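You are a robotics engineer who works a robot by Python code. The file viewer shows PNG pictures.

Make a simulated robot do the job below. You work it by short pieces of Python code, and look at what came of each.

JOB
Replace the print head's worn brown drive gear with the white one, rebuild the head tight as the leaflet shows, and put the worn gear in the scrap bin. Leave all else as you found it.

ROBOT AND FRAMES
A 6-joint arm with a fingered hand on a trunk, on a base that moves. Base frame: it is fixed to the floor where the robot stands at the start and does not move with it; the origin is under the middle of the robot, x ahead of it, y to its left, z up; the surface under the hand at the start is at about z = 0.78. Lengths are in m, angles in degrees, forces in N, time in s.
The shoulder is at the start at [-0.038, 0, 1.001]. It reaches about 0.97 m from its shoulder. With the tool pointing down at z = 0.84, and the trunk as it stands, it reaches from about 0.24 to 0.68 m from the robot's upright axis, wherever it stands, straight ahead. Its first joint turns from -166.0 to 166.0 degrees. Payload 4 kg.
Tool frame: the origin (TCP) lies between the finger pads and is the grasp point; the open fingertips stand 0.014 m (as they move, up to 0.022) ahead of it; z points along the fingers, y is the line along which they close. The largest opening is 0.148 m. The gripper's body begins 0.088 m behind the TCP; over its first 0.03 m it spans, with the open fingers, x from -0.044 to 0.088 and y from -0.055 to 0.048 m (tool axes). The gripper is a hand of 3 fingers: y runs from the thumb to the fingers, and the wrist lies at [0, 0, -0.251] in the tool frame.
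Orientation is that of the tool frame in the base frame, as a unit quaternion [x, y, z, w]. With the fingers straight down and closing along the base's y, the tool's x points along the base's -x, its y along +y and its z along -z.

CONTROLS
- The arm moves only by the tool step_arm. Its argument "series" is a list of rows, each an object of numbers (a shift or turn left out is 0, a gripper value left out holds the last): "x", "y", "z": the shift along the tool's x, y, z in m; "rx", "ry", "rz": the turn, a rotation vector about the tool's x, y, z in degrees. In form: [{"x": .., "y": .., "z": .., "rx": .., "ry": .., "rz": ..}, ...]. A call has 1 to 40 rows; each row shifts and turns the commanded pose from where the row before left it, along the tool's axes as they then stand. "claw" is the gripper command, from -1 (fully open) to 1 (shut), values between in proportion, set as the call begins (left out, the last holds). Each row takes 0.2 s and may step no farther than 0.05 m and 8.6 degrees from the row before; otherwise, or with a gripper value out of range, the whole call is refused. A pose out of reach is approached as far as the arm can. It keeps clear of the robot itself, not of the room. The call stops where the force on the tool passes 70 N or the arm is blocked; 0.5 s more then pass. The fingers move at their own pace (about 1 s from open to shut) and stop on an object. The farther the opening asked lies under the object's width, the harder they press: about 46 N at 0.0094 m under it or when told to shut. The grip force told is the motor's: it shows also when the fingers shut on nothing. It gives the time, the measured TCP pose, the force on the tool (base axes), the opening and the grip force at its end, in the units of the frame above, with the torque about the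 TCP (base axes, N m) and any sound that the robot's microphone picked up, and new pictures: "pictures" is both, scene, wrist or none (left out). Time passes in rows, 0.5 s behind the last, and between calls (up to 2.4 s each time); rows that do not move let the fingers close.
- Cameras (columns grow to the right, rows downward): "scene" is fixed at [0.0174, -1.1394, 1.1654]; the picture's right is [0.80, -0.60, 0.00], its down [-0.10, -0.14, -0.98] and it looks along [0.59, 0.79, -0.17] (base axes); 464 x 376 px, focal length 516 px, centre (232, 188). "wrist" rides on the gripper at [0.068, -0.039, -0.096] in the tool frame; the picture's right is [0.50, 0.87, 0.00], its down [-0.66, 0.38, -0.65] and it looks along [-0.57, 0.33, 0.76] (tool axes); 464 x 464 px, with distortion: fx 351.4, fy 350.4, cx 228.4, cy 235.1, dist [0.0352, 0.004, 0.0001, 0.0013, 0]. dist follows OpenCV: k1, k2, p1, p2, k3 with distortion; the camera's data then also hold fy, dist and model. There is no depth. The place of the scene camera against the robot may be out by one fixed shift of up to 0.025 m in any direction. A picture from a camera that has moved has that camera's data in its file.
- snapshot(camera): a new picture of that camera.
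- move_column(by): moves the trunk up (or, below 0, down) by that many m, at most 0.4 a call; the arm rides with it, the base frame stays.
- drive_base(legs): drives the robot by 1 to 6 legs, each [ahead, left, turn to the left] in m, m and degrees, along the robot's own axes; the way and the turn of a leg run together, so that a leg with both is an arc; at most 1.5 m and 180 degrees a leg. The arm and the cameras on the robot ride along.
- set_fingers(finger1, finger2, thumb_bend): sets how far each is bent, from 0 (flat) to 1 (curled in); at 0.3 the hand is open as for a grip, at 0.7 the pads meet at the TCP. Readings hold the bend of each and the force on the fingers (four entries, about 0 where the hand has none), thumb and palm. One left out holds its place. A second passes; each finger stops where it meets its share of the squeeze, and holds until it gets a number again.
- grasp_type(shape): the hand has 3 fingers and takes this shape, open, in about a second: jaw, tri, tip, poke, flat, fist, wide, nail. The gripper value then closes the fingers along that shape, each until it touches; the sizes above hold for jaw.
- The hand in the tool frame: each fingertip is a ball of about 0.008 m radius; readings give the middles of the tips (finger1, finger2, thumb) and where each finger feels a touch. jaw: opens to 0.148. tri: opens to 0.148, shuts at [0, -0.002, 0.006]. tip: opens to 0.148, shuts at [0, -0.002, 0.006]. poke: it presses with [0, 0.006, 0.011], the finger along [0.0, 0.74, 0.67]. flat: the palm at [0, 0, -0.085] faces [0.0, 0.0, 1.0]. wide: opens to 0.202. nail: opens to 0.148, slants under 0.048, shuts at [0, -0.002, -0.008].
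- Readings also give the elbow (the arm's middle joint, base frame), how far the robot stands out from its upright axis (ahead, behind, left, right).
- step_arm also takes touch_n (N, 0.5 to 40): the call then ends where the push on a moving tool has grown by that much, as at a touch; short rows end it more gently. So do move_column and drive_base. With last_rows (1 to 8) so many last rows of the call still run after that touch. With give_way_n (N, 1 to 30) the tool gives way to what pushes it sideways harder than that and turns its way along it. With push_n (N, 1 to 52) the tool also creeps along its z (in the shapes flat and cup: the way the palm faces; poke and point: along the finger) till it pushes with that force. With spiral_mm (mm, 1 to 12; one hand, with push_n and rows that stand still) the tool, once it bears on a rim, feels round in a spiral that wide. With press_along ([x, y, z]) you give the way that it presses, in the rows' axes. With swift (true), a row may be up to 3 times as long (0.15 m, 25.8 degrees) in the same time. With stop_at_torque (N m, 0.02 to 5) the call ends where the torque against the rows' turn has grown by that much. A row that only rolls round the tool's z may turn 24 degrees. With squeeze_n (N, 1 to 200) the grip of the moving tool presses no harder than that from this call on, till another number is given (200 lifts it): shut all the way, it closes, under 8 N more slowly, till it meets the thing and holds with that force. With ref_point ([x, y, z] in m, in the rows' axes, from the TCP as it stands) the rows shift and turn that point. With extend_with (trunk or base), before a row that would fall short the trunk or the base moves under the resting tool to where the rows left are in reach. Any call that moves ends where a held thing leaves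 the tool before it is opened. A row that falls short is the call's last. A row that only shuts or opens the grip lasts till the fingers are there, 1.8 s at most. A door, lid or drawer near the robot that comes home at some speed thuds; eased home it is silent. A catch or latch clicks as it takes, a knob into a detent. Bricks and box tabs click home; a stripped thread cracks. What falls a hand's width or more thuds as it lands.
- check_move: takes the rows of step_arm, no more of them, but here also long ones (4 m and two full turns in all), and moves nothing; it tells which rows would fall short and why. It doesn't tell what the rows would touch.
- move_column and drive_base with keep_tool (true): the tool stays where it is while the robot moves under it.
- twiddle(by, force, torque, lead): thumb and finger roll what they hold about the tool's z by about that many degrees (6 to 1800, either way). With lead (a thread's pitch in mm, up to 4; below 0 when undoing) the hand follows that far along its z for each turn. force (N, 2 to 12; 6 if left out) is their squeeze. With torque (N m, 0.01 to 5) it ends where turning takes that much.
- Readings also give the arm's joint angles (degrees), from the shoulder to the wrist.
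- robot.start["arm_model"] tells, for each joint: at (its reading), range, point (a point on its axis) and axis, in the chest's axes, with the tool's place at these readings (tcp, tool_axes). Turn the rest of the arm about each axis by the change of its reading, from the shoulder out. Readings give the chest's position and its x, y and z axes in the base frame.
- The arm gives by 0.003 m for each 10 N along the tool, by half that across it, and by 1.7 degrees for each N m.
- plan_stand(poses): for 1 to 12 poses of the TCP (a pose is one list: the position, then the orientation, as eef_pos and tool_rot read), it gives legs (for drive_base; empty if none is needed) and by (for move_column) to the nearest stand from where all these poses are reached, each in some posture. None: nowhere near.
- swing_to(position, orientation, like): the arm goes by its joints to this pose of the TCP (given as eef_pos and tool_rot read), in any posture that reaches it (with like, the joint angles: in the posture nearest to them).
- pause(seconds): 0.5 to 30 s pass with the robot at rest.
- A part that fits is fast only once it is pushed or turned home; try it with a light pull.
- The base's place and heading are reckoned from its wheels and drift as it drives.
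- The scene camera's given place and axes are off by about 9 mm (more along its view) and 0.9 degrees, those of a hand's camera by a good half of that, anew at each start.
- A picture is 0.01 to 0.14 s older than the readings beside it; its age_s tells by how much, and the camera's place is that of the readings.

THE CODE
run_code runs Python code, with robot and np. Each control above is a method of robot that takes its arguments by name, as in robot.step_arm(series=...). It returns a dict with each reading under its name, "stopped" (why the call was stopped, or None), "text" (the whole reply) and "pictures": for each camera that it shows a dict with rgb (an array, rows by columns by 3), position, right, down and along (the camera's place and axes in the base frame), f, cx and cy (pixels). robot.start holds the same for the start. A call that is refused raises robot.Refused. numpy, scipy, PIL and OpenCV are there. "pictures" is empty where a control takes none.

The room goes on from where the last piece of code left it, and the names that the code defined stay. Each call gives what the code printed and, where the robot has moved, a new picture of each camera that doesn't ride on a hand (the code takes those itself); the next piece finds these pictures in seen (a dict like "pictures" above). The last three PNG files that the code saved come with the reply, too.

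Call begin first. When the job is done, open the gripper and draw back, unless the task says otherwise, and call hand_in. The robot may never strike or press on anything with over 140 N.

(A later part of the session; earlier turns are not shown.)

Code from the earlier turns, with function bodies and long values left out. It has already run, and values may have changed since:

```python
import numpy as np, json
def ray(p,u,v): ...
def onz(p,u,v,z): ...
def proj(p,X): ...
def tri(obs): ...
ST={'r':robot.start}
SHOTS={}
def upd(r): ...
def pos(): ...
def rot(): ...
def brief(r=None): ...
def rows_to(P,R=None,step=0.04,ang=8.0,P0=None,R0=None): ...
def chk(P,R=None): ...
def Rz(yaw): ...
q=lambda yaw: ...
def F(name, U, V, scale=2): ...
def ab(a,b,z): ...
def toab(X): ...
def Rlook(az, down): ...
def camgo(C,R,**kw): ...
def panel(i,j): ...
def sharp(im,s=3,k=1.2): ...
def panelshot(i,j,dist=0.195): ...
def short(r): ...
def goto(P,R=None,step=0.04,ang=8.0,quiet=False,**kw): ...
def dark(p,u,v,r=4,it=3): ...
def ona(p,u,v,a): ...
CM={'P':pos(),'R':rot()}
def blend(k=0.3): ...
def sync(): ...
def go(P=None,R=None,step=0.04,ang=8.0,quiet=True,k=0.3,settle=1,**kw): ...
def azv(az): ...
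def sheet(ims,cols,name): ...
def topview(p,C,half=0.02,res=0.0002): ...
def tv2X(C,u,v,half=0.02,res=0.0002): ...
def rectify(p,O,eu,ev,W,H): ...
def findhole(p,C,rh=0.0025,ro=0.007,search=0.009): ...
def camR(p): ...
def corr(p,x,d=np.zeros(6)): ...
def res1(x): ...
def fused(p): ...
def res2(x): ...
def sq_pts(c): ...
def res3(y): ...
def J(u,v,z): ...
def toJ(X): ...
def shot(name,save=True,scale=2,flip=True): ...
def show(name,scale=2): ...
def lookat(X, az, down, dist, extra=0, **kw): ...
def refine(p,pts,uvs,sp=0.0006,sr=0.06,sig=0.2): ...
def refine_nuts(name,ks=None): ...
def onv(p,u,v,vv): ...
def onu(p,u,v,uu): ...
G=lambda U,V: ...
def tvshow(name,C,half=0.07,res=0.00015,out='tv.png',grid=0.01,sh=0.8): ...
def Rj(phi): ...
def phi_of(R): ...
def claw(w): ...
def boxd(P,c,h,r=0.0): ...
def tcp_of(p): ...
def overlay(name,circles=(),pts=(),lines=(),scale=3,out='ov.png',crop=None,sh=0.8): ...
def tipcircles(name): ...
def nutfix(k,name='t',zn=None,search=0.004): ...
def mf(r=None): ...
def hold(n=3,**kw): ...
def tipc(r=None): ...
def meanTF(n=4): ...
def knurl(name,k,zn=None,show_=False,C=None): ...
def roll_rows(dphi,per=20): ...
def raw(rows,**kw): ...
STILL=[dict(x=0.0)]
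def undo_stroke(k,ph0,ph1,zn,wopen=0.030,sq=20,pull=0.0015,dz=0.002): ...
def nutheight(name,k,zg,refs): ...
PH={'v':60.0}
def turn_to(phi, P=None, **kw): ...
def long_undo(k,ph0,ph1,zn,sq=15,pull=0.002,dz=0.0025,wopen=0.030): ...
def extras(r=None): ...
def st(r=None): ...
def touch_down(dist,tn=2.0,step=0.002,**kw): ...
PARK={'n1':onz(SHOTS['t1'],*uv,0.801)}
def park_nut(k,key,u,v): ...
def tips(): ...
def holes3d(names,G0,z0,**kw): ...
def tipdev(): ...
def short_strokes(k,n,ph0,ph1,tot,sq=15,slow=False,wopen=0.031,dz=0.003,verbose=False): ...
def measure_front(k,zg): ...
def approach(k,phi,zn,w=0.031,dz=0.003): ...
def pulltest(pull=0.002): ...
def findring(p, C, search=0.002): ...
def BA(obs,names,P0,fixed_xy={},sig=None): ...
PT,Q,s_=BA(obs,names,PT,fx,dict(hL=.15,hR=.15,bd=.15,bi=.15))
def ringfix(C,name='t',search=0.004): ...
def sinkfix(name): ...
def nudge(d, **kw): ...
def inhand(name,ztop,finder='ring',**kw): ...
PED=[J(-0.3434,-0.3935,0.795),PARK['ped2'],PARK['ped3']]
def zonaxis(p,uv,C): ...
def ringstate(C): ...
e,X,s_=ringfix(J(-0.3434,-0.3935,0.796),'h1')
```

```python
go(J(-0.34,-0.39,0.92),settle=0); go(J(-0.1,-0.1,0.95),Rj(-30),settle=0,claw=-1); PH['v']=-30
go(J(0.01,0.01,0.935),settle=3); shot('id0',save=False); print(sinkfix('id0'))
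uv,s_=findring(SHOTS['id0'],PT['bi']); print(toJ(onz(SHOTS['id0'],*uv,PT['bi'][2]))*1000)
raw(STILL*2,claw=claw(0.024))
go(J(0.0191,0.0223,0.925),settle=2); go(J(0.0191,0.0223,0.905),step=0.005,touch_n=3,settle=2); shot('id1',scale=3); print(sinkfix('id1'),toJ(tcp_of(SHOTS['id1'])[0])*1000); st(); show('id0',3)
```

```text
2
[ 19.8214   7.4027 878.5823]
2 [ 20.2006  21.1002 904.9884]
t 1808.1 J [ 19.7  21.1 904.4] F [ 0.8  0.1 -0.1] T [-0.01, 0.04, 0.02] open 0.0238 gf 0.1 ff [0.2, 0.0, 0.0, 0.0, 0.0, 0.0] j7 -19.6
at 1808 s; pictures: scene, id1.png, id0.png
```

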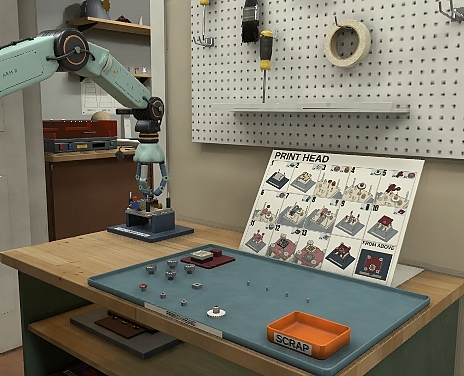

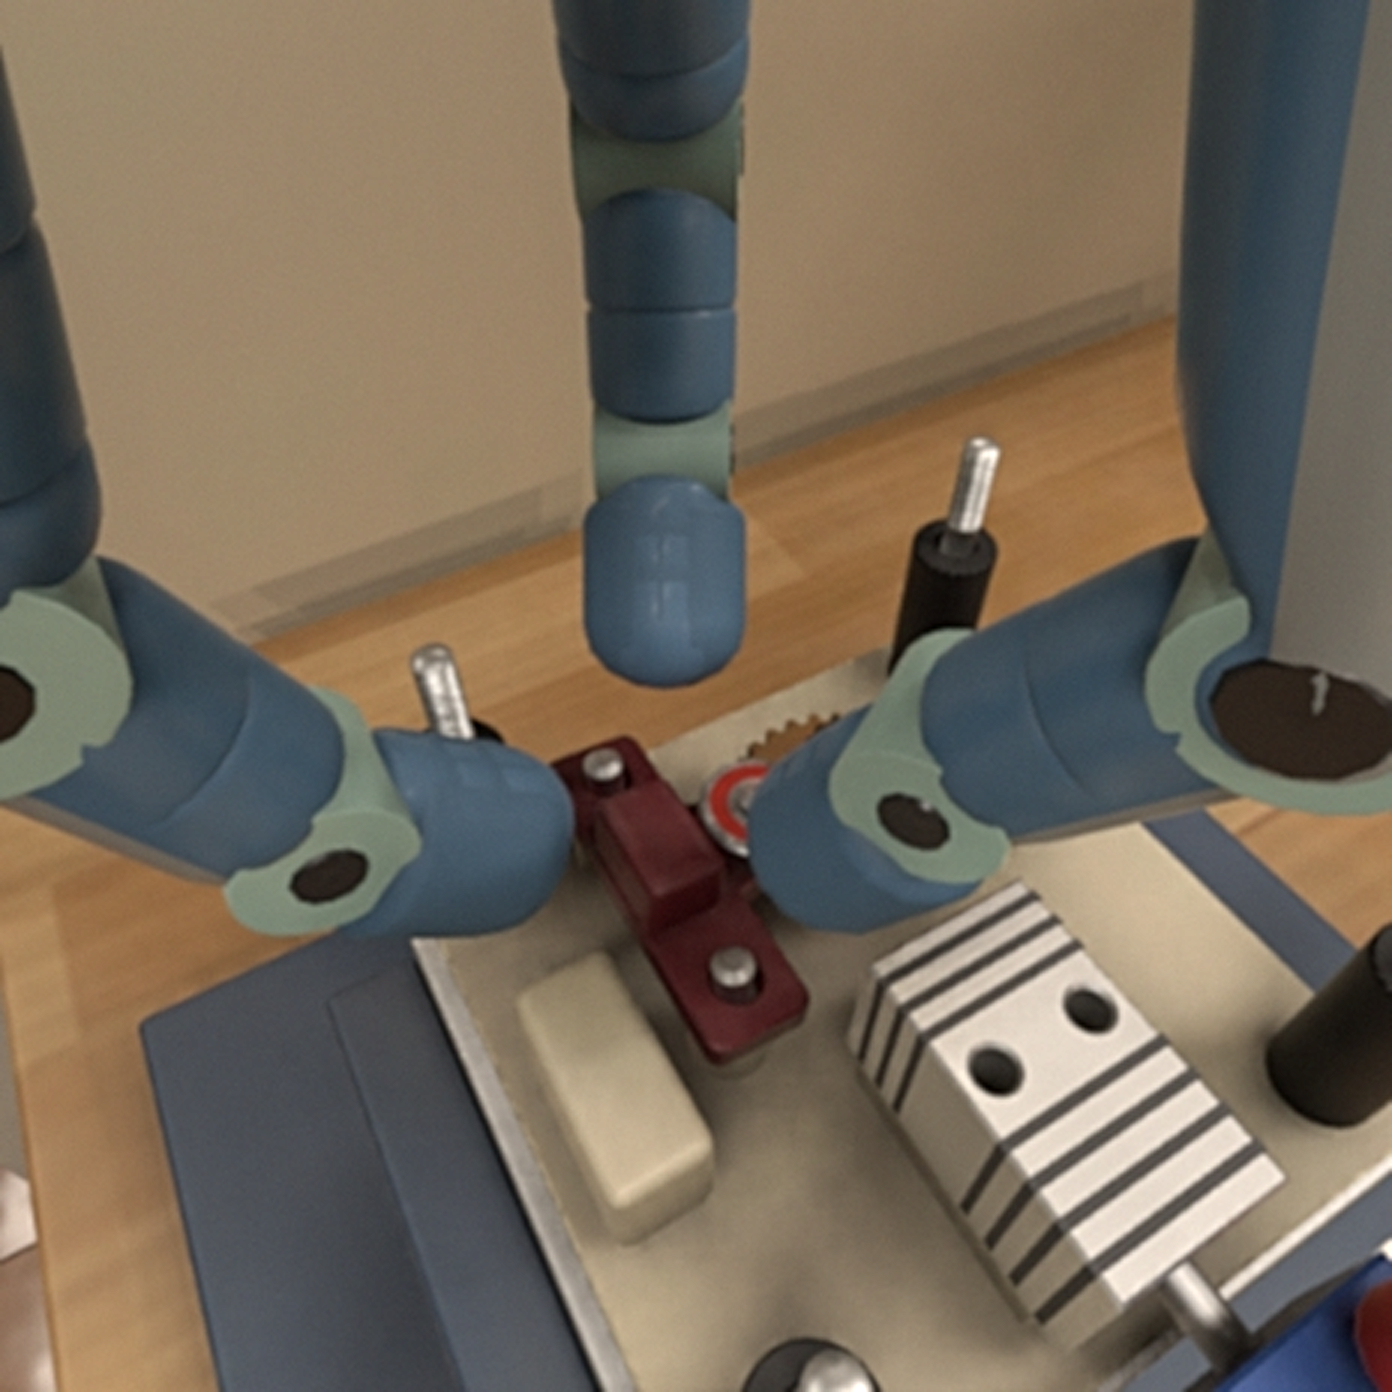

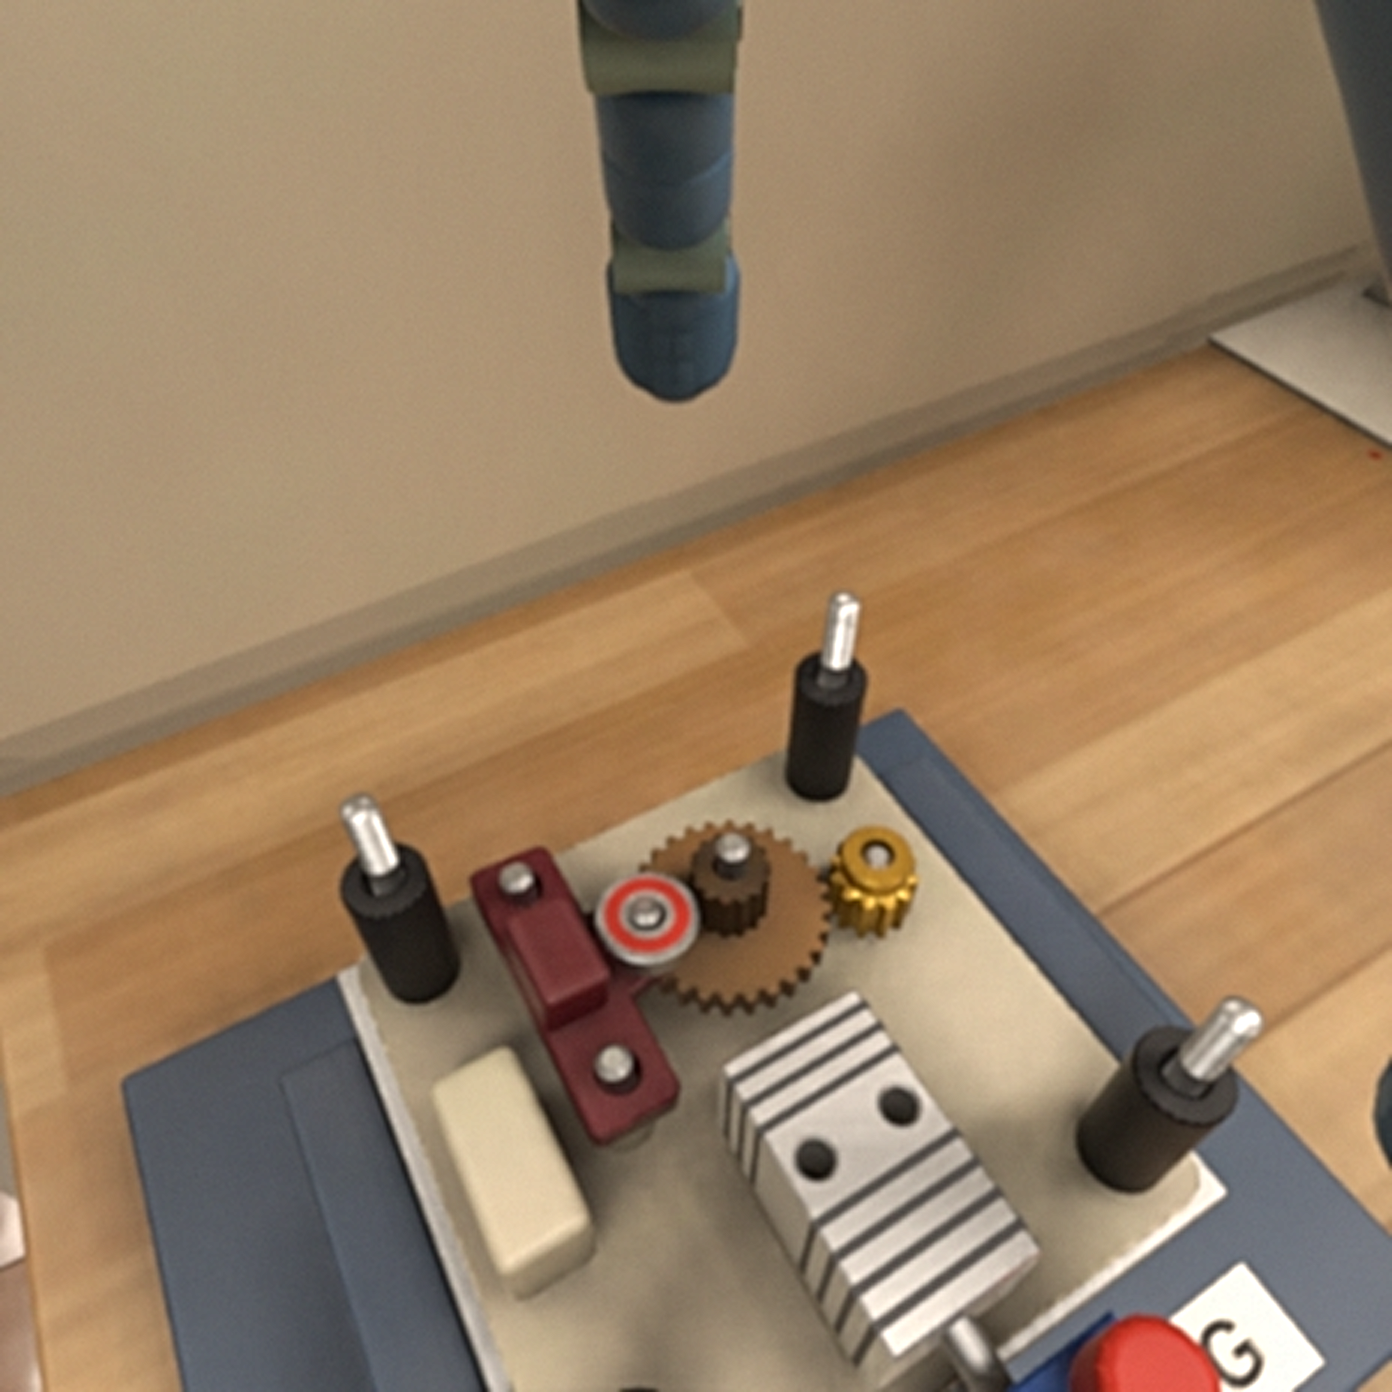

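```python
def where(name='t',fix=None):
    shot(name,save=False); n=(fix or sinkfix)(name); T,R=tcp_of(SHOTS[name]); return toJ(T),n
def servo(tgt,tol=0.00035,it=4,fix=None,name='t',ztol=0.0006):
    for i in range(it+1):
        w,n=where(name,fix); e=np.array(tgt)-w
        if (np.abs(e[:2]).max()<tol and abs(e[2])<ztol) or i==it: break
        nudge(e*0.85)
    CM['P']=0.5*CM['P']+0.5*J(*w)
    print('servo',(w*1000).round(2),n,'iters',i); return w
servo([0.0191,0.0223,0.899])
r=touch_down(0.899-0.8892,tn=2.5,step=0.002); hold(2); print(where('id2')); st(); print(ST['r'].get('touch')); show('id2',3)
```

```text
servo [ 19.53  21.92 899.22] 2 iters 4
touch_down: stopped in row 5: the force on the tool changed by t 1812.7 J [ 18.2  21.2 890.3] F [0.7 0.5 0.8] T [0.04, -0.01, -0.02] open 0.0246 gf 0.1 ff [0.1, 0.3, 0.1, 0.0, 0.2, 0.1] j7 -19.6 
(array([0.0191, 0.0216, 0.8901]), 2)
t 1813.1 J [ 18.3  21.2 890.3] F [-0.3 -0.2  0.1] T [-0.02, -0.01, 0.03] open 0.0247 gf 0.0 ff [0.1, 0.2, 0.1, 0.0, 0.1, 0.0] j7 -19.6 
None
at 1813 s; pictures: scene, id2.png
```

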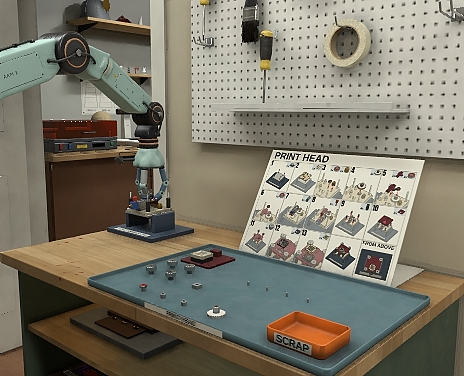

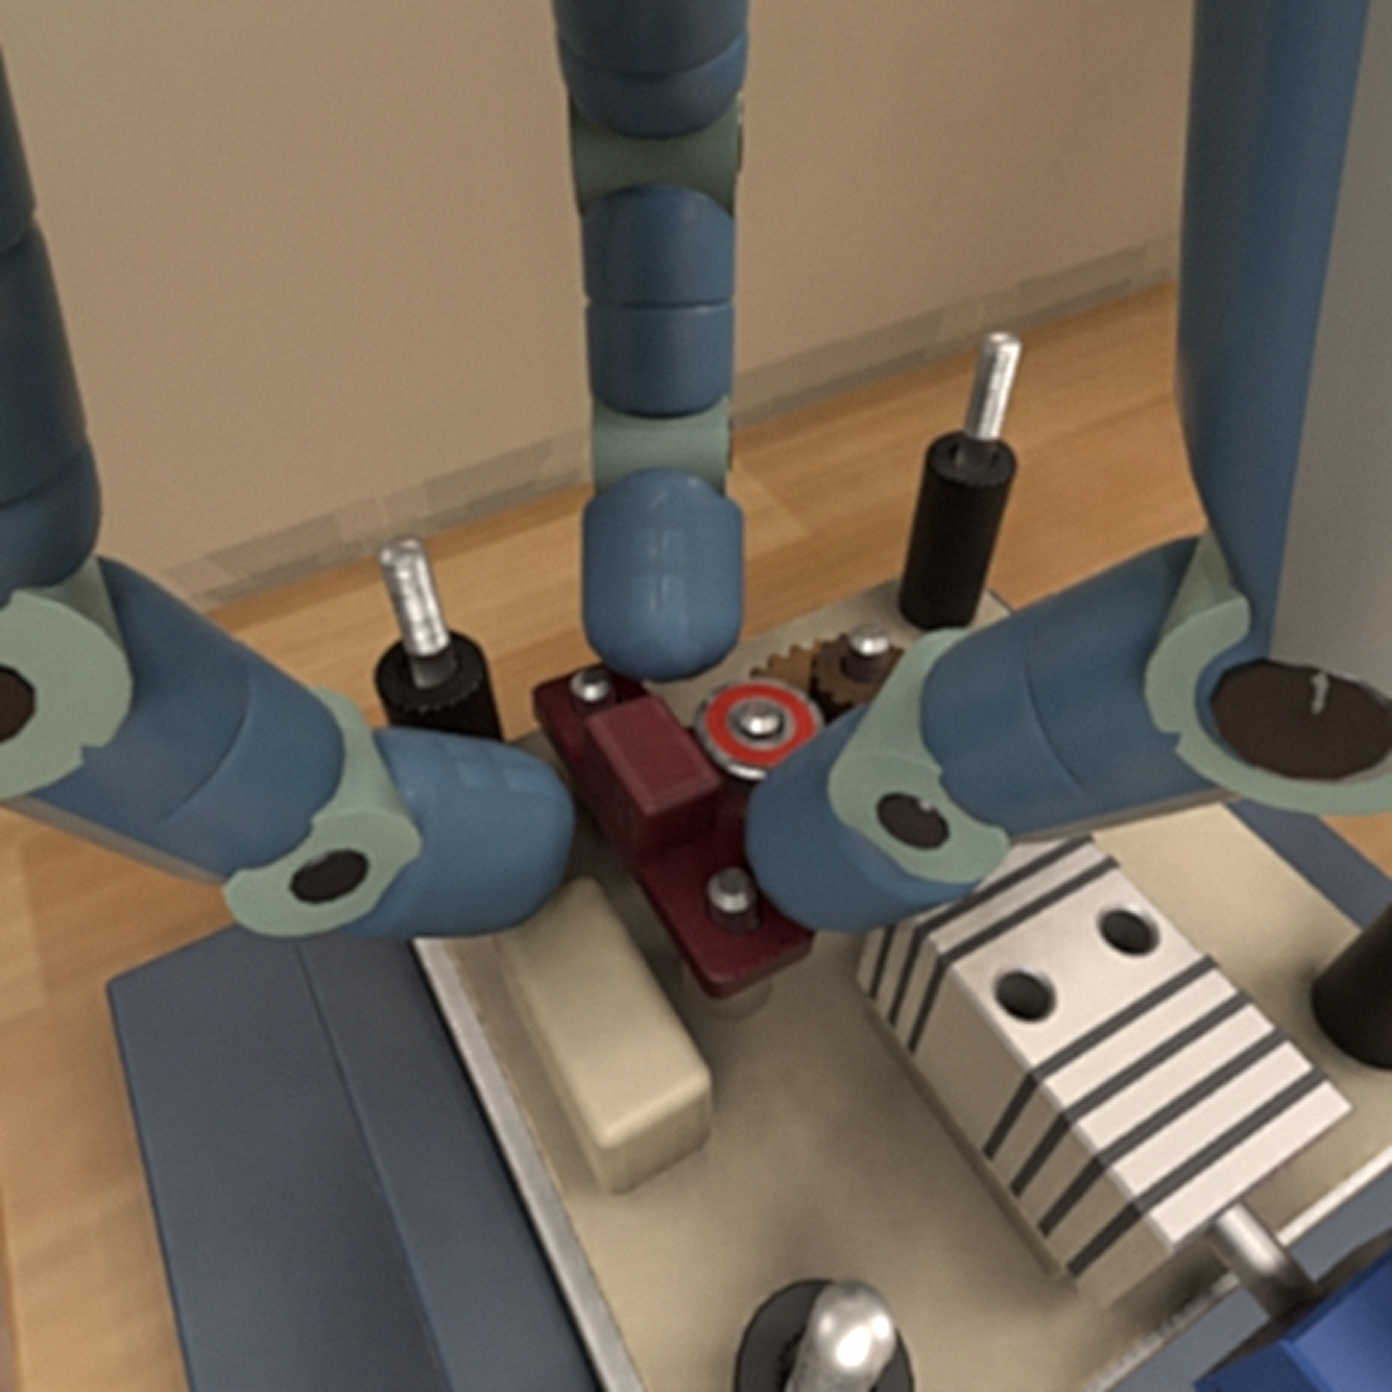

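```python
nudge([0,0.0005,-0.0007]); print(where('id2')); st()
raw(STILL*8,claw=1,squeeze_n=6); st(); tips(); print(ST['r'].get('touch'))
def touchJ():
    t=ST['r'].get('touch') or []; T,R=tcp_of(SHOTS['id3'])
    print([None if x is None else (toJ(T+R.apply(x))*1000).round(1) for x in t]); print('tips',[(toJ(T+R.apply(x))*1000).round(1) for x in ST['r']['fingertips']])
print(where('id3')); touchJ(); show('id3',3)
```

```text
(array([0.0193, 0.0225, 0.8894]), 2)
t 1813.8 J [ 18.8  23.2 888.9] F [ 0.7 -0.5  2.1] T [-0.02, -0.02, -0.02] open 0.0247 gf 0.2 ff [0.1, 2.3, 0.1, 0.1, 0.0, 0.0] j7 -19.4 
t 1815.8 J [ 19.5  21.5 888. ] F [ 0.6 -1.6  2.1] T [0.0, -0.01, 0.03] open 0.0138 gf 6.4 ff [5.0, 5.6, 0.0, 0.0, 6.4, 0.0] j7 -19.5 
tips r [14.3 13.7 14.2] ang [ 33. 148. -88.] z [6.  4.8 5. ] ff [5.0, 5.6, 0.0, 0.0, 6.4, 0.0] bend [0.67, 0.67, 0.66]
[[0.0065, 0.0037, 0.0058], [-0.0068, 0.0051, 0.0068], [0.0021, -0.0108, 0.0068]]
(array([0.0192, 0.0216, 0.8895]), 2)
[array([ 19.1,  29.1, 883.7]), array([ 27. ,  18.2, 882.7]), array([  8.7,  18. , 882.7])]
tips [array([ 19.9,  35.8, 883.4]), array([ 31.2,  15.1, 884.7]), array([  6.6,  14.9, 884.5])]
at 1816 s; pictures: scene, id3.png
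```

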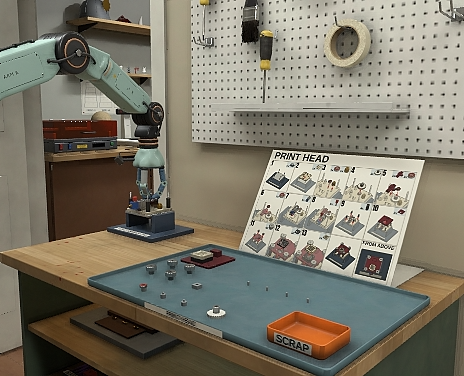

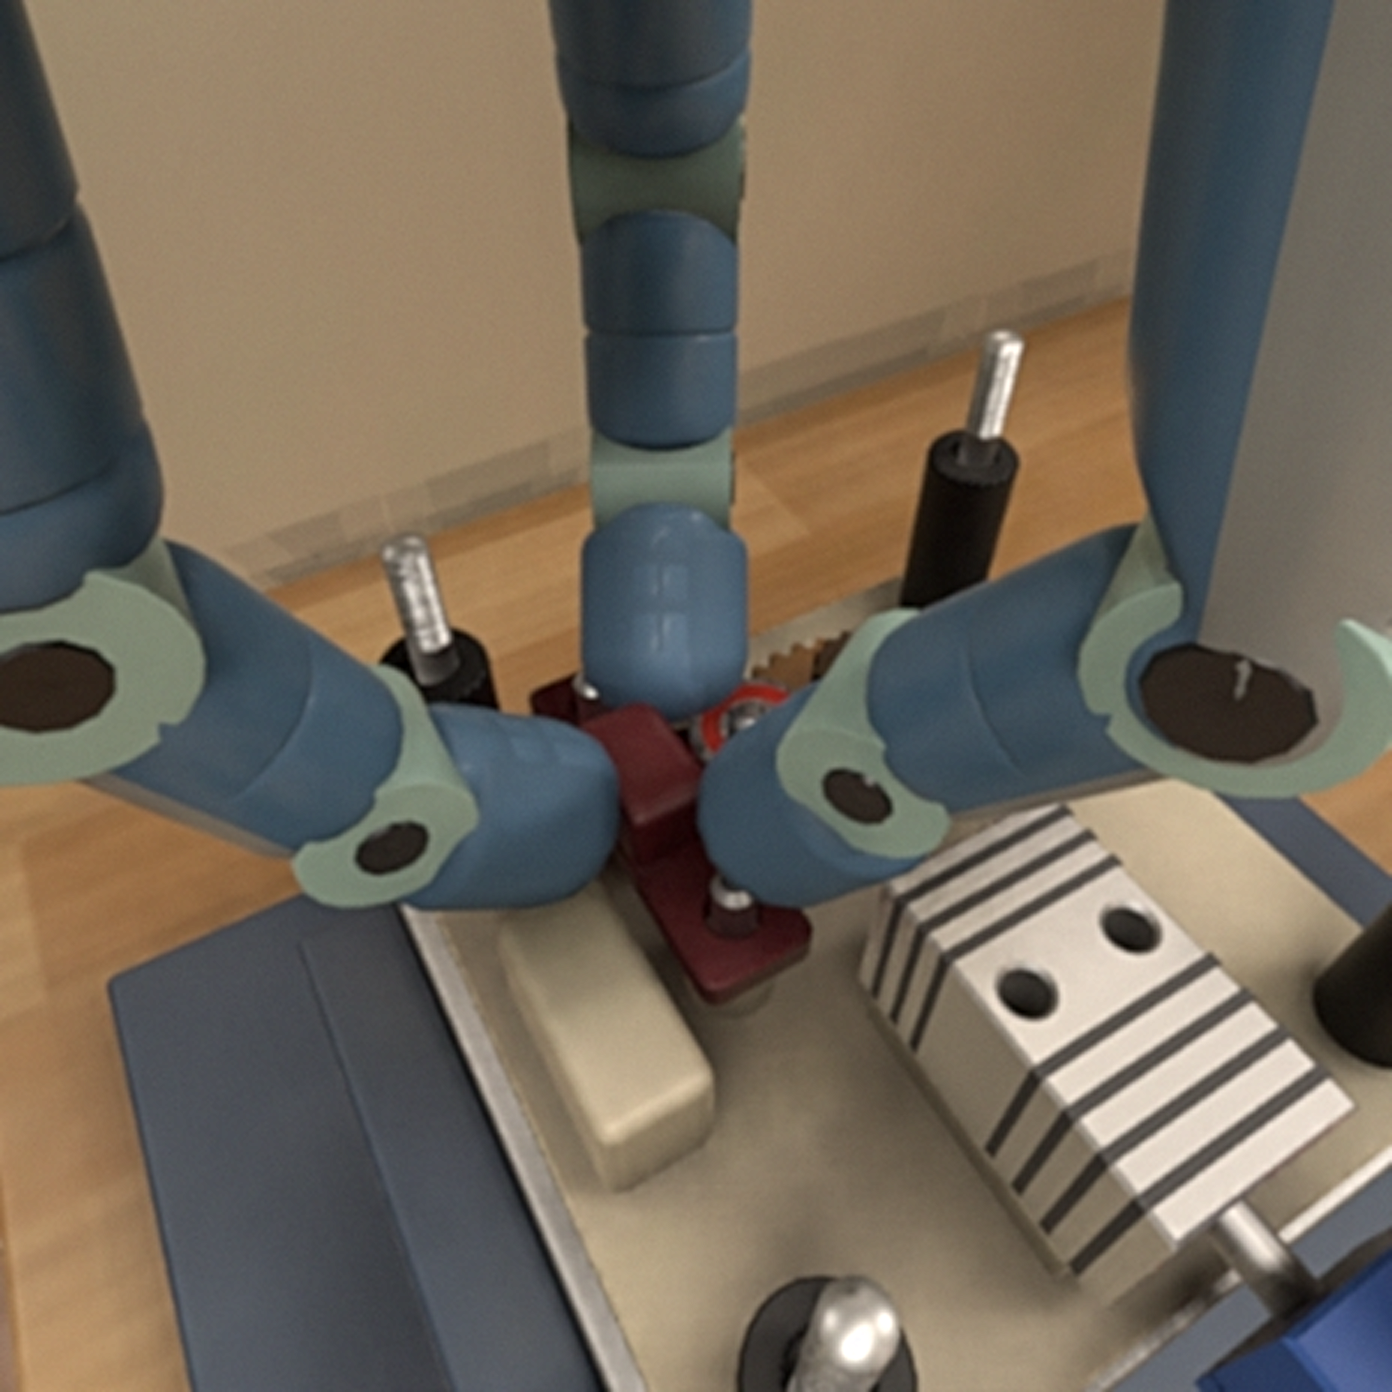

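```python
raw([dict(z=-0.001)]*3+STILL*4); st(); tips(); print(where('id3')); touchJ(); a_=overlay('id3',scale=6,out=None,crop=(J(0.017,0.02,0.878),450))
upd(robot.pause(seconds=2)); st(); tips(); print(where('id3')); touchJ(); b_=overlay('id3',scale=6,out=None,crop=(J(0.017,0.02,0.878),450))
sheet([a_,b_],2,'a.png')
```

```text
t 1817.3 J [ 18.5  22.8 892. ] F [ 0.6 -1.4 -0.9] T [-0.03, 0.0, 0.02] open 0.0148 gf 3.9 ff [3.7, 4.3, 0.0, 0.1, 3.7, 0.0] j7 -19.5 
tips r [14.3 13.7 14.2] ang [ 33. 148. -88.] z [6.  4.8 5. ] ff [3.7, 4.3, 0.0, 0.1, 3.7, 0.0] bend [0.67, 0.67, 0.66]
(array([0.0185, 0.0222, 0.8926]), 2)
[array([ 18.9,  29.6, 886.5]), array([ 25.7,  19. , 885.6]), array([  9.6,  18.8, 887.5])]
tips [array([ 19.2,  36.5, 886.5]), array([ 30.6,  15.7, 887.8]), array([  6. ,  15.5, 887.6])]
t 1819.3 J [ 18.5  22.7 892.1] F [ 0.5 -1.5 -0.5] T [-0.04, -0.03, -0.01] open 0.0143 gf 4.4 ff [3.7, 5.4, 0.1, 0.0, 3.5, 0.1] j7 -19.5 
tips r [14.3 13.7 14.2] ang [ 33. 148. -88.] z [6.  4.8 5. ] ff [3.7, 5.4, 0.1, 0.0, 3.5, 0.1] bend [0.67, 0.67, 0.66]
(array([0.0185, 0.0221, 0.8927]), 2)
[array([ 18.4,  29.8, 886.7]), array([ 27.2,  18.6, 884.9]), array([ 10.2,  19.2, 887.8])]
tips [array([ 19.2,  36.4, 886.6]), array([ 30.6,  15.6, 887.9]), array([  6. ,  15.4, 887.7])]
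at 1819 s; pictures: scene, a.png
```

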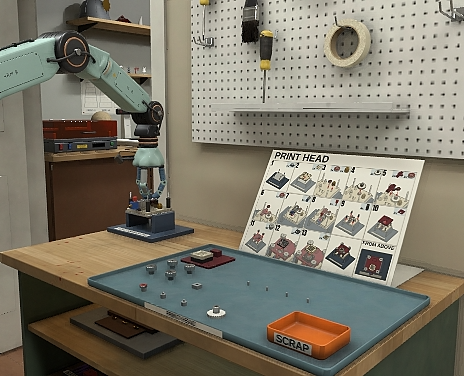

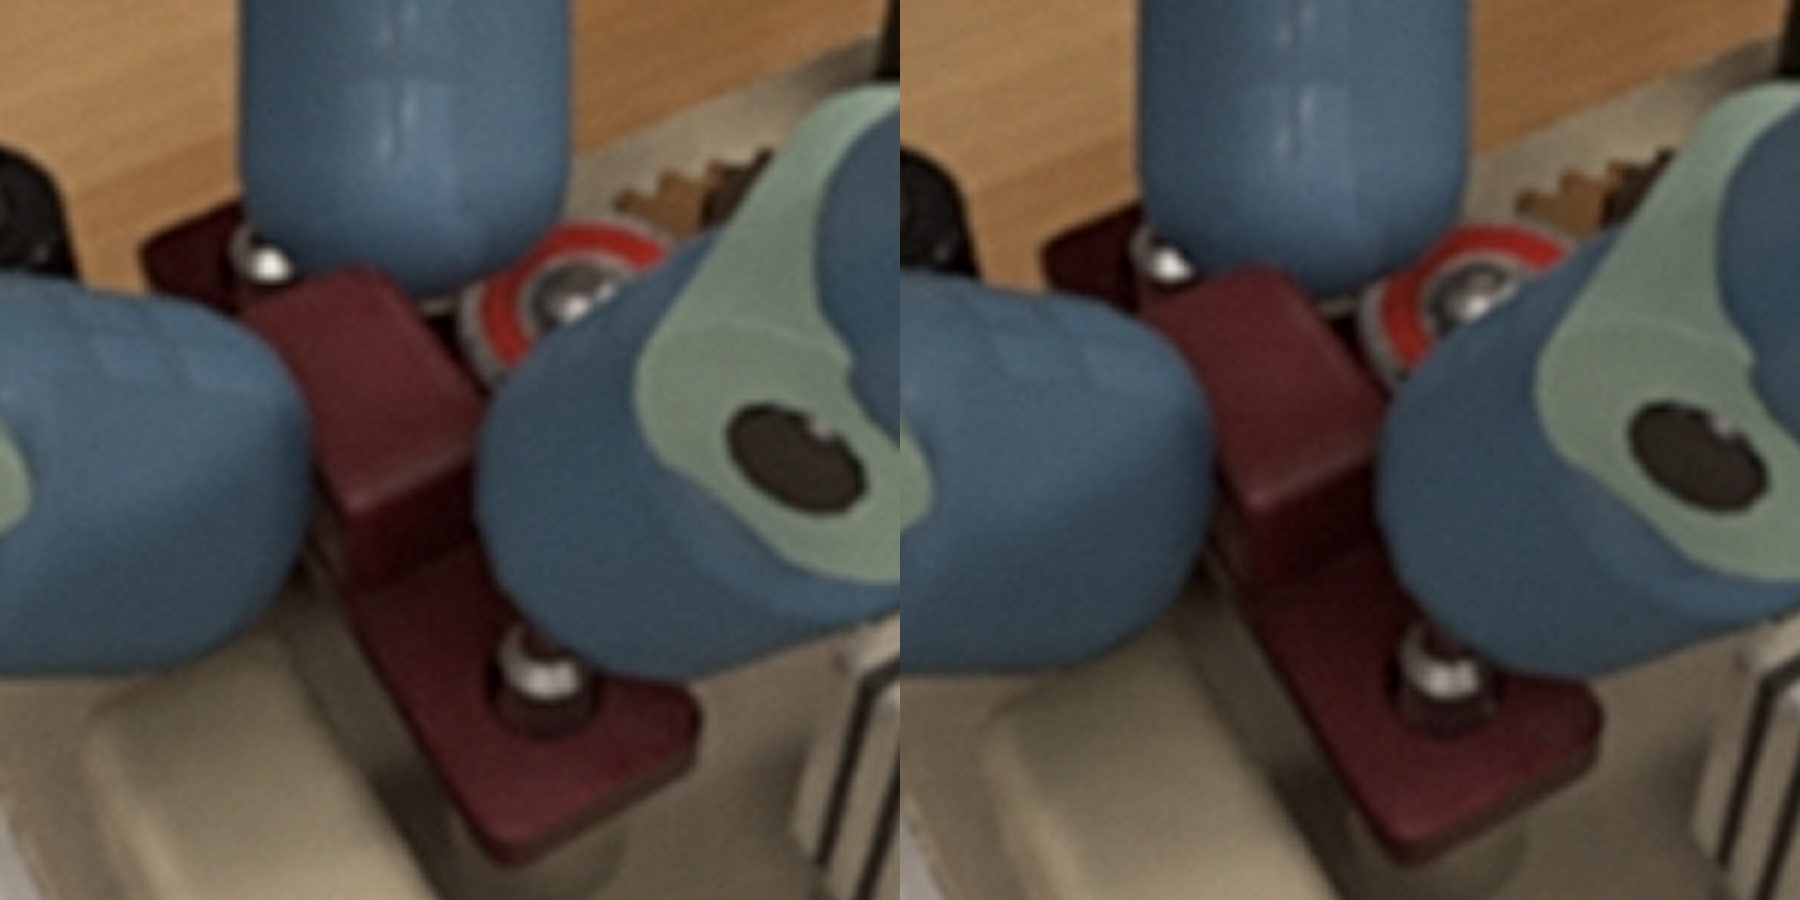

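```python
def idler_lines(dz=0,T=None):
    f=lambda u,v,z:J(u/1000,v/1000,(z+dz)/1000) if T is None else T(np.array([u,v,z+dz])/1000)
    L=[[f(-5,15,874),f(42.3,15,874),f(42.3,29,874),f(-5,29,874),f(-5,15,874)],[f(11.3,17.2,884.4),f(26.8,17.2,884.4),f(26.8,27,884.4),f(11.3,27,884.4),f(11.3,17.2,884.4)]]
    C=[(f(2,22,874),0.0033),(f(36,22,874),0.0033),(f(19.8,7.35,878.6),0.008)]
    return L,C
ims=[]
for n,dz in (('id2',0),('id3',0),('id3',3)):
    L,C=idler_lines(dz); ims.append(overlay(n,C,lines=L,scale=5,out=None,crop=(J(0.017,0.02,0.878),330)))
sheet(ims,3,'a.png')
```

```text
at 1819 s; pictures: a.png
```

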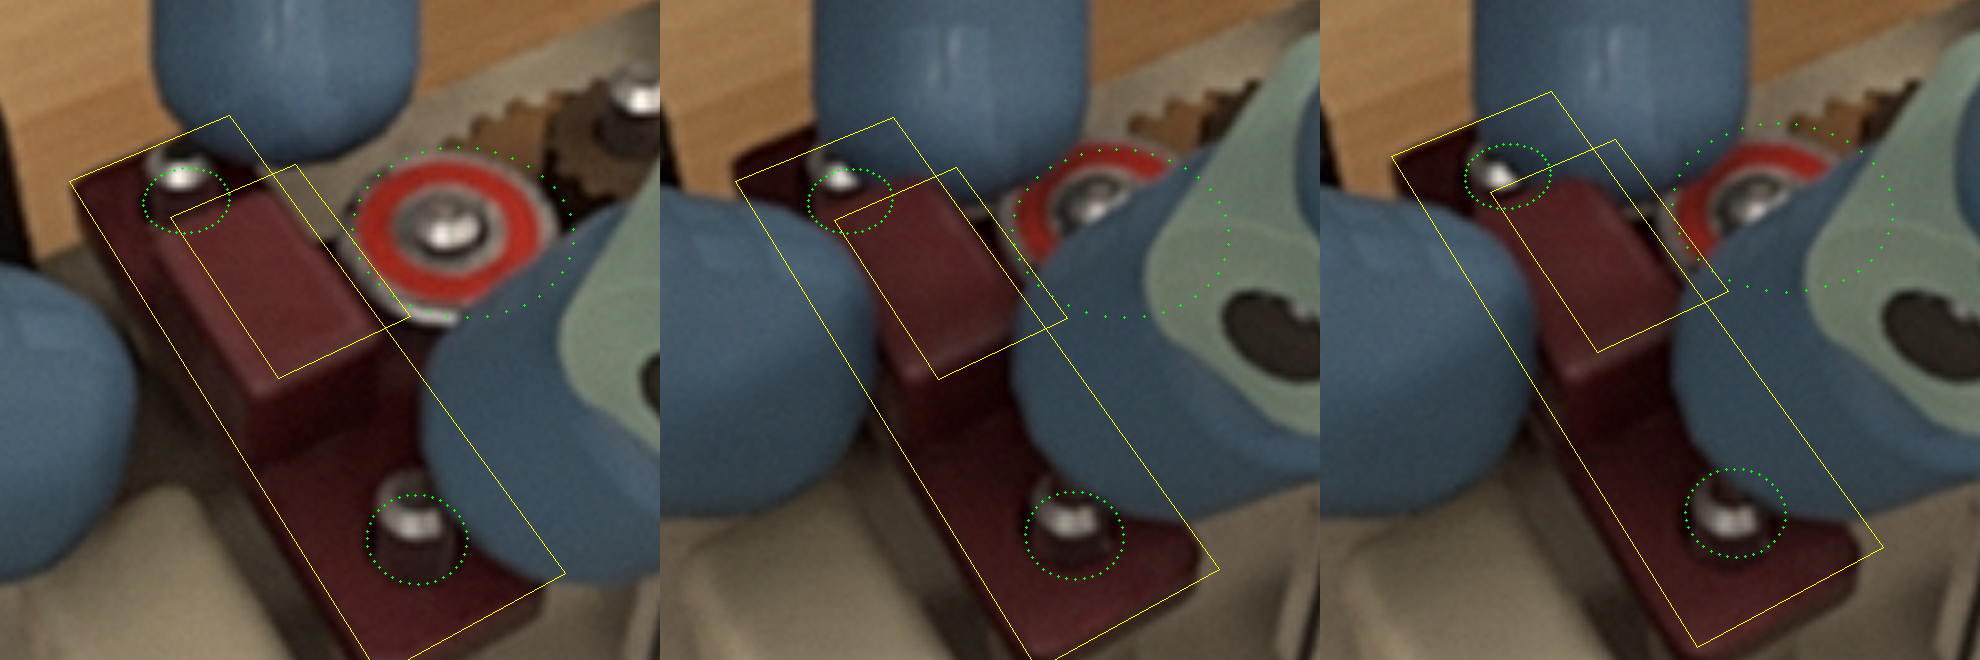

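```python
nudge([0.0002,-0.0008,0]); hold(3); st()
for i in range(4):
    raw([dict(z=-0.001)]*2+STILL*3); st()
    f=mf()
    if np.hypot(f[0],f[1])>0.8: nudge([f[0]*0.0004,f[1]*0.0004,0])
    if f[2]<-2: break
tips(); print(where('id4')); show('id4',3)
```

```text
t 1820.7 J [ 18.   21.4 890.5] F [ 0.3 -0.1  0. ] T [-0.01, -0.01, 0.02] open 0.0144 gf 4.4 ff [4.4, 3.9, 0.0, 0.1, 3.0, 0.0] j7 -19.6 
t 1821.8 J [ 18.1  21.7 892.9] F [ 0.  -0.1 -0. ] T [0.02, 0.03, -0.01] open 0.0146 gf 4.2 ff [4.4, 4.3, 0.1, 0.1, 2.9, 0.0] j7 -19.6 
t 1822.9 J [ 19.3  21.8 894.7] F [-0.3 -0.1 -0.8] T [0.0, 0.02, 0.04] open 0.0146 gf 4.4 ff [4.4, 4.3, 0.0, 0.1, 2.8, 0.1] j7 -19.6 
t 1824.0 J [ 17.3  22.  897.4] F [ 0.2 -0.5 -0.4] T [0.02, 0.0, 0.03] open 0.0147 gf 4.1 ff [4.2, 4.5, 0.0, 0.0, 3.1, 0.0] j7 -19.6 
t 1825.1 J [ 18.8  21.6 899.4] F [ 0.1 -0.  -0. ] T [-0.02, -0.02, 0.01] open 0.0141 gf 4.0 ff [4.3, 3.8, 0.1, 0.0, 3.1, 0.0] j7 -19.6 
tips r [13.7 14.9 14.2] ang [ 32. 146. -88.] z [5.3 6.2 5. ] ff [4.3, 3.8, 0.1, 0.0, 3.1, 0.0] bend [0.67, 0.67, 0.66]
(array([0.0187, 0.0219, 0.9   ]), 2)
at 1825 s; pictures: scene, id4.png
```

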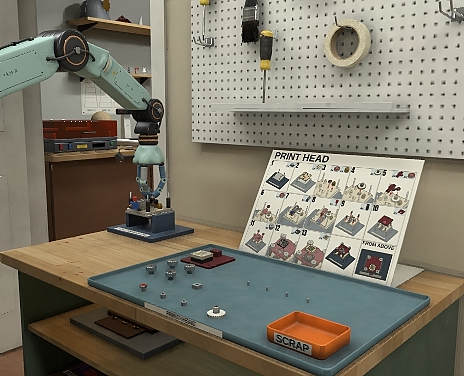

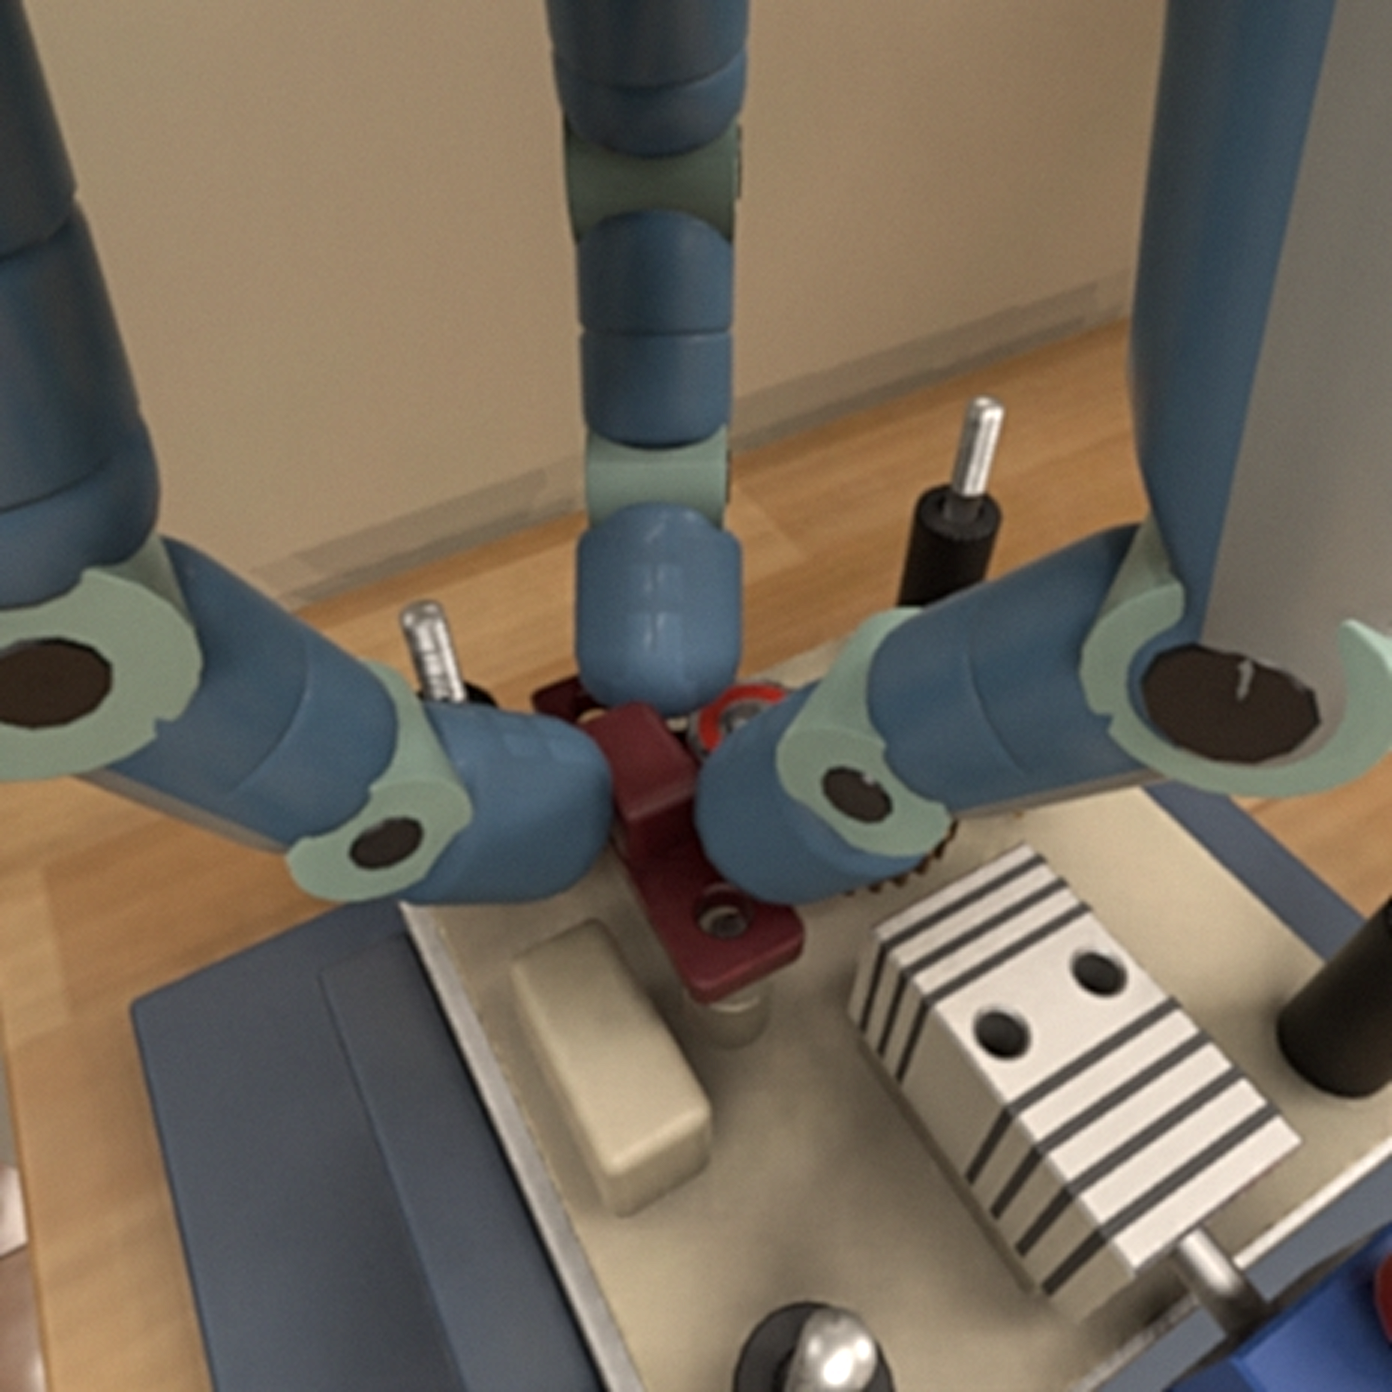

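```python
raw([dict(z=-0.001)]*4+STILL*2); st(); print(where('id5'))
raw([dict(z=-0.003)]*6+STILL); go(J(0.019,0.022,0.955),step=0.008); st(); tips()
go(J(-0.08,-0.2,0.955),step=0.015,settle=0); go(J(-0.125,-0.455,0.90),step=0.015,settle=0); go(J(-0.125,-0.455,0.825),step=0.01,settle=2); st(); tips(); shot('id6',scale=3)
```

```text
t 1826.4 J [ 19.1  21.7 903.1] F [-0.3 -0.  -0.1] T [0.06, 0.01, -0.02] open 0.0141 gf 4.1 ff [4.4, 3.8, 0.0, 0.1, 3.1, 0.1] j7 -19.6 
(array([0.0188, 0.0218, 0.9037]), 2)
t 1829.3 J [ 18.3  21.8 954.8] F [-0.5 -0.7 -1. ] T [0.02, 0.01, 0.01] open 0.0138 gf 5.0 ff [4.4, 3.8, 0.0, 0.1, 2.4, 0.0] j7 -19.7 
tips r [13.7 14.9 14.2] ang [ 32. 146. -88.] z [5.3 6.2 5. ] ff [4.4, 3.8, 0.0, 0.1, 2.4, 0.0] bend [0.67, 0.67, 0.66]
t 1839.3 J [-123.4 -454.8  824.5] F [-0.1  0.1 -0.1] T [0.04, 0.0, 0.03] open 0.013 gf 4.4 ff [4.3, 3.3, 0.0, 0.0, 2.8, 0.1] j7 -68.1 
tips r [14.  14.  14.2] ang [ 33. 146. -88.] z [5.8 5.4 5. ] ff [4.3, 3.3, 0.0, 0.0, 2.8, 0.1] bend [0.67, 0.67, 0.66]
at 1839 s; pictures: scene, id6.png
```

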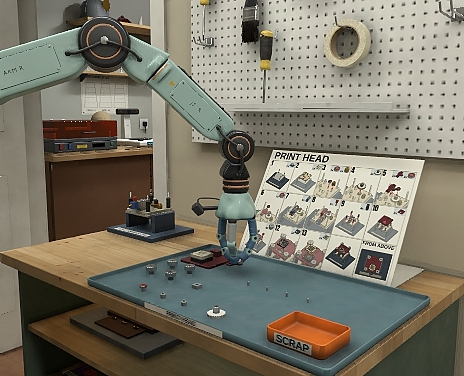

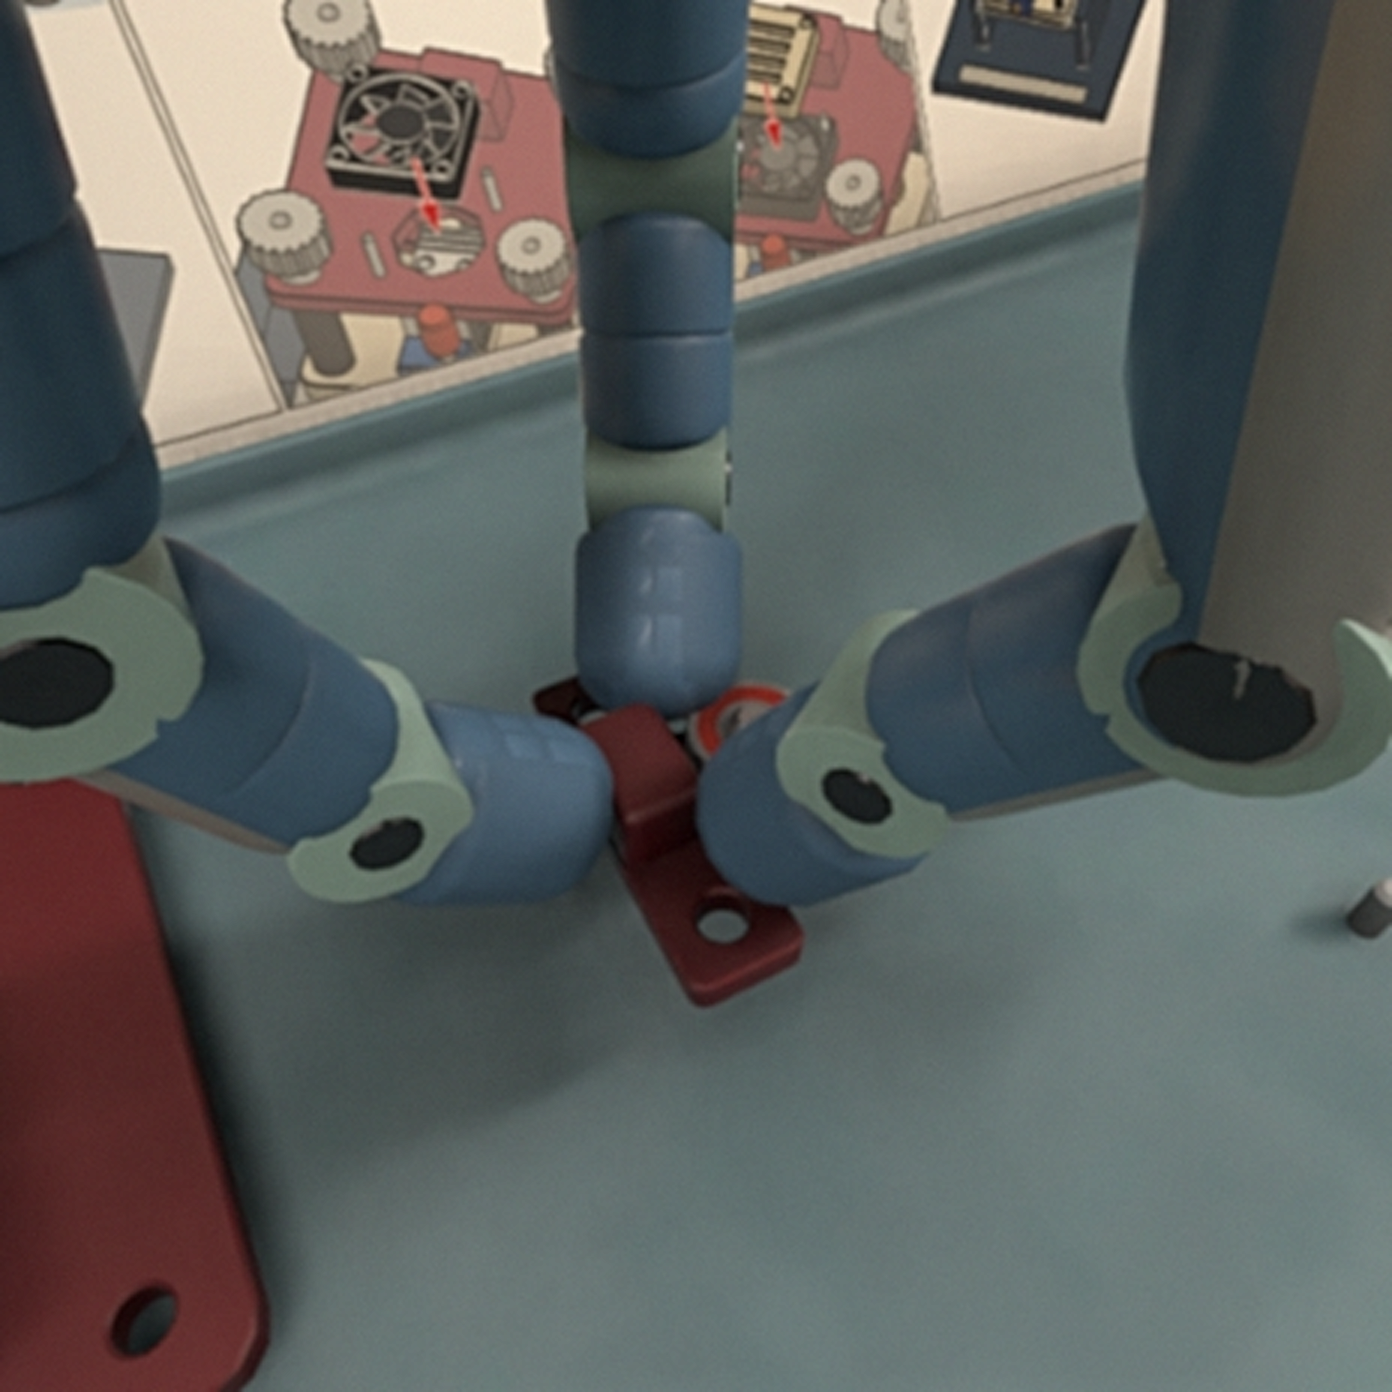

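```python
go(J(-0.125,-0.455,0.811),step=0.005)
r=touch_down(0.012,tn=1.8,step=0.001); hold(3); st()
for i in range(4):
    if mf()[2]>0.5: break
    raw([dict(z=0.0005)]+STILL*3); st()
shot('id7',save=False); PARK['idlerTCP']=tcp_of(SHOTS['id7'])[0]; print(toJ(PARK['idlerTCP']))
raw(STILL*4,claw=claw(0.028),squeeze_n=6); st(); shot('id8',save=False)
go(CM['P']+[0,0,0.025],step=0.006,k=0.1); go(J(-0.135,-0.455,0.84),claw=claw(0.06),settle=3); shot('id9',scale=3)
go(J(-0.135,-0.44,0.90),settle=0); go(J(-0.05,-0.12,0.95),Rj(-85),settle=0,claw=claw(0.07)); PH['v']=-85
go(J(0.02,-0.005,0.93),settle=3); shot('g0',scale=3); print(sinkfix('g0'))
```

```text
touch_down: stopped in row 9: the force on the tool changed by t 1842.7 J [-125.3 -453.   803.8] F [0.  0.1 1. ] T [-0.01, -0.04, 0.01] open 0.0134 gf 4.9 ff [5.0, 5.0, 0.0, 0.1, 3.0, 0.0] j7 -68.1 
t 1843.3 J [-125.3 -453.   803.7] F [0.1 0.2 0.6] T [-0.03, 0.01, 0.0] open 0.0135 gf 4.2 ff [4.5, 4.2, 0.0, 0.1, 2.9, 0.1] j7 -68.1 
[-0.1252 -0.4531  0.804 ]
t 1844.9 J [-125.3 -453.1  803.6] F [-0.  -0.1 -0. ] T [0.0, 0.01, 0.02] open 0.0293 gf 0.0 ff [0.1, 0.0, 0.0, 0.0, 0.0, 0.0] j7 -68.1 
1
at 1852 s; pictures: scene, id9.png, g0.png
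```

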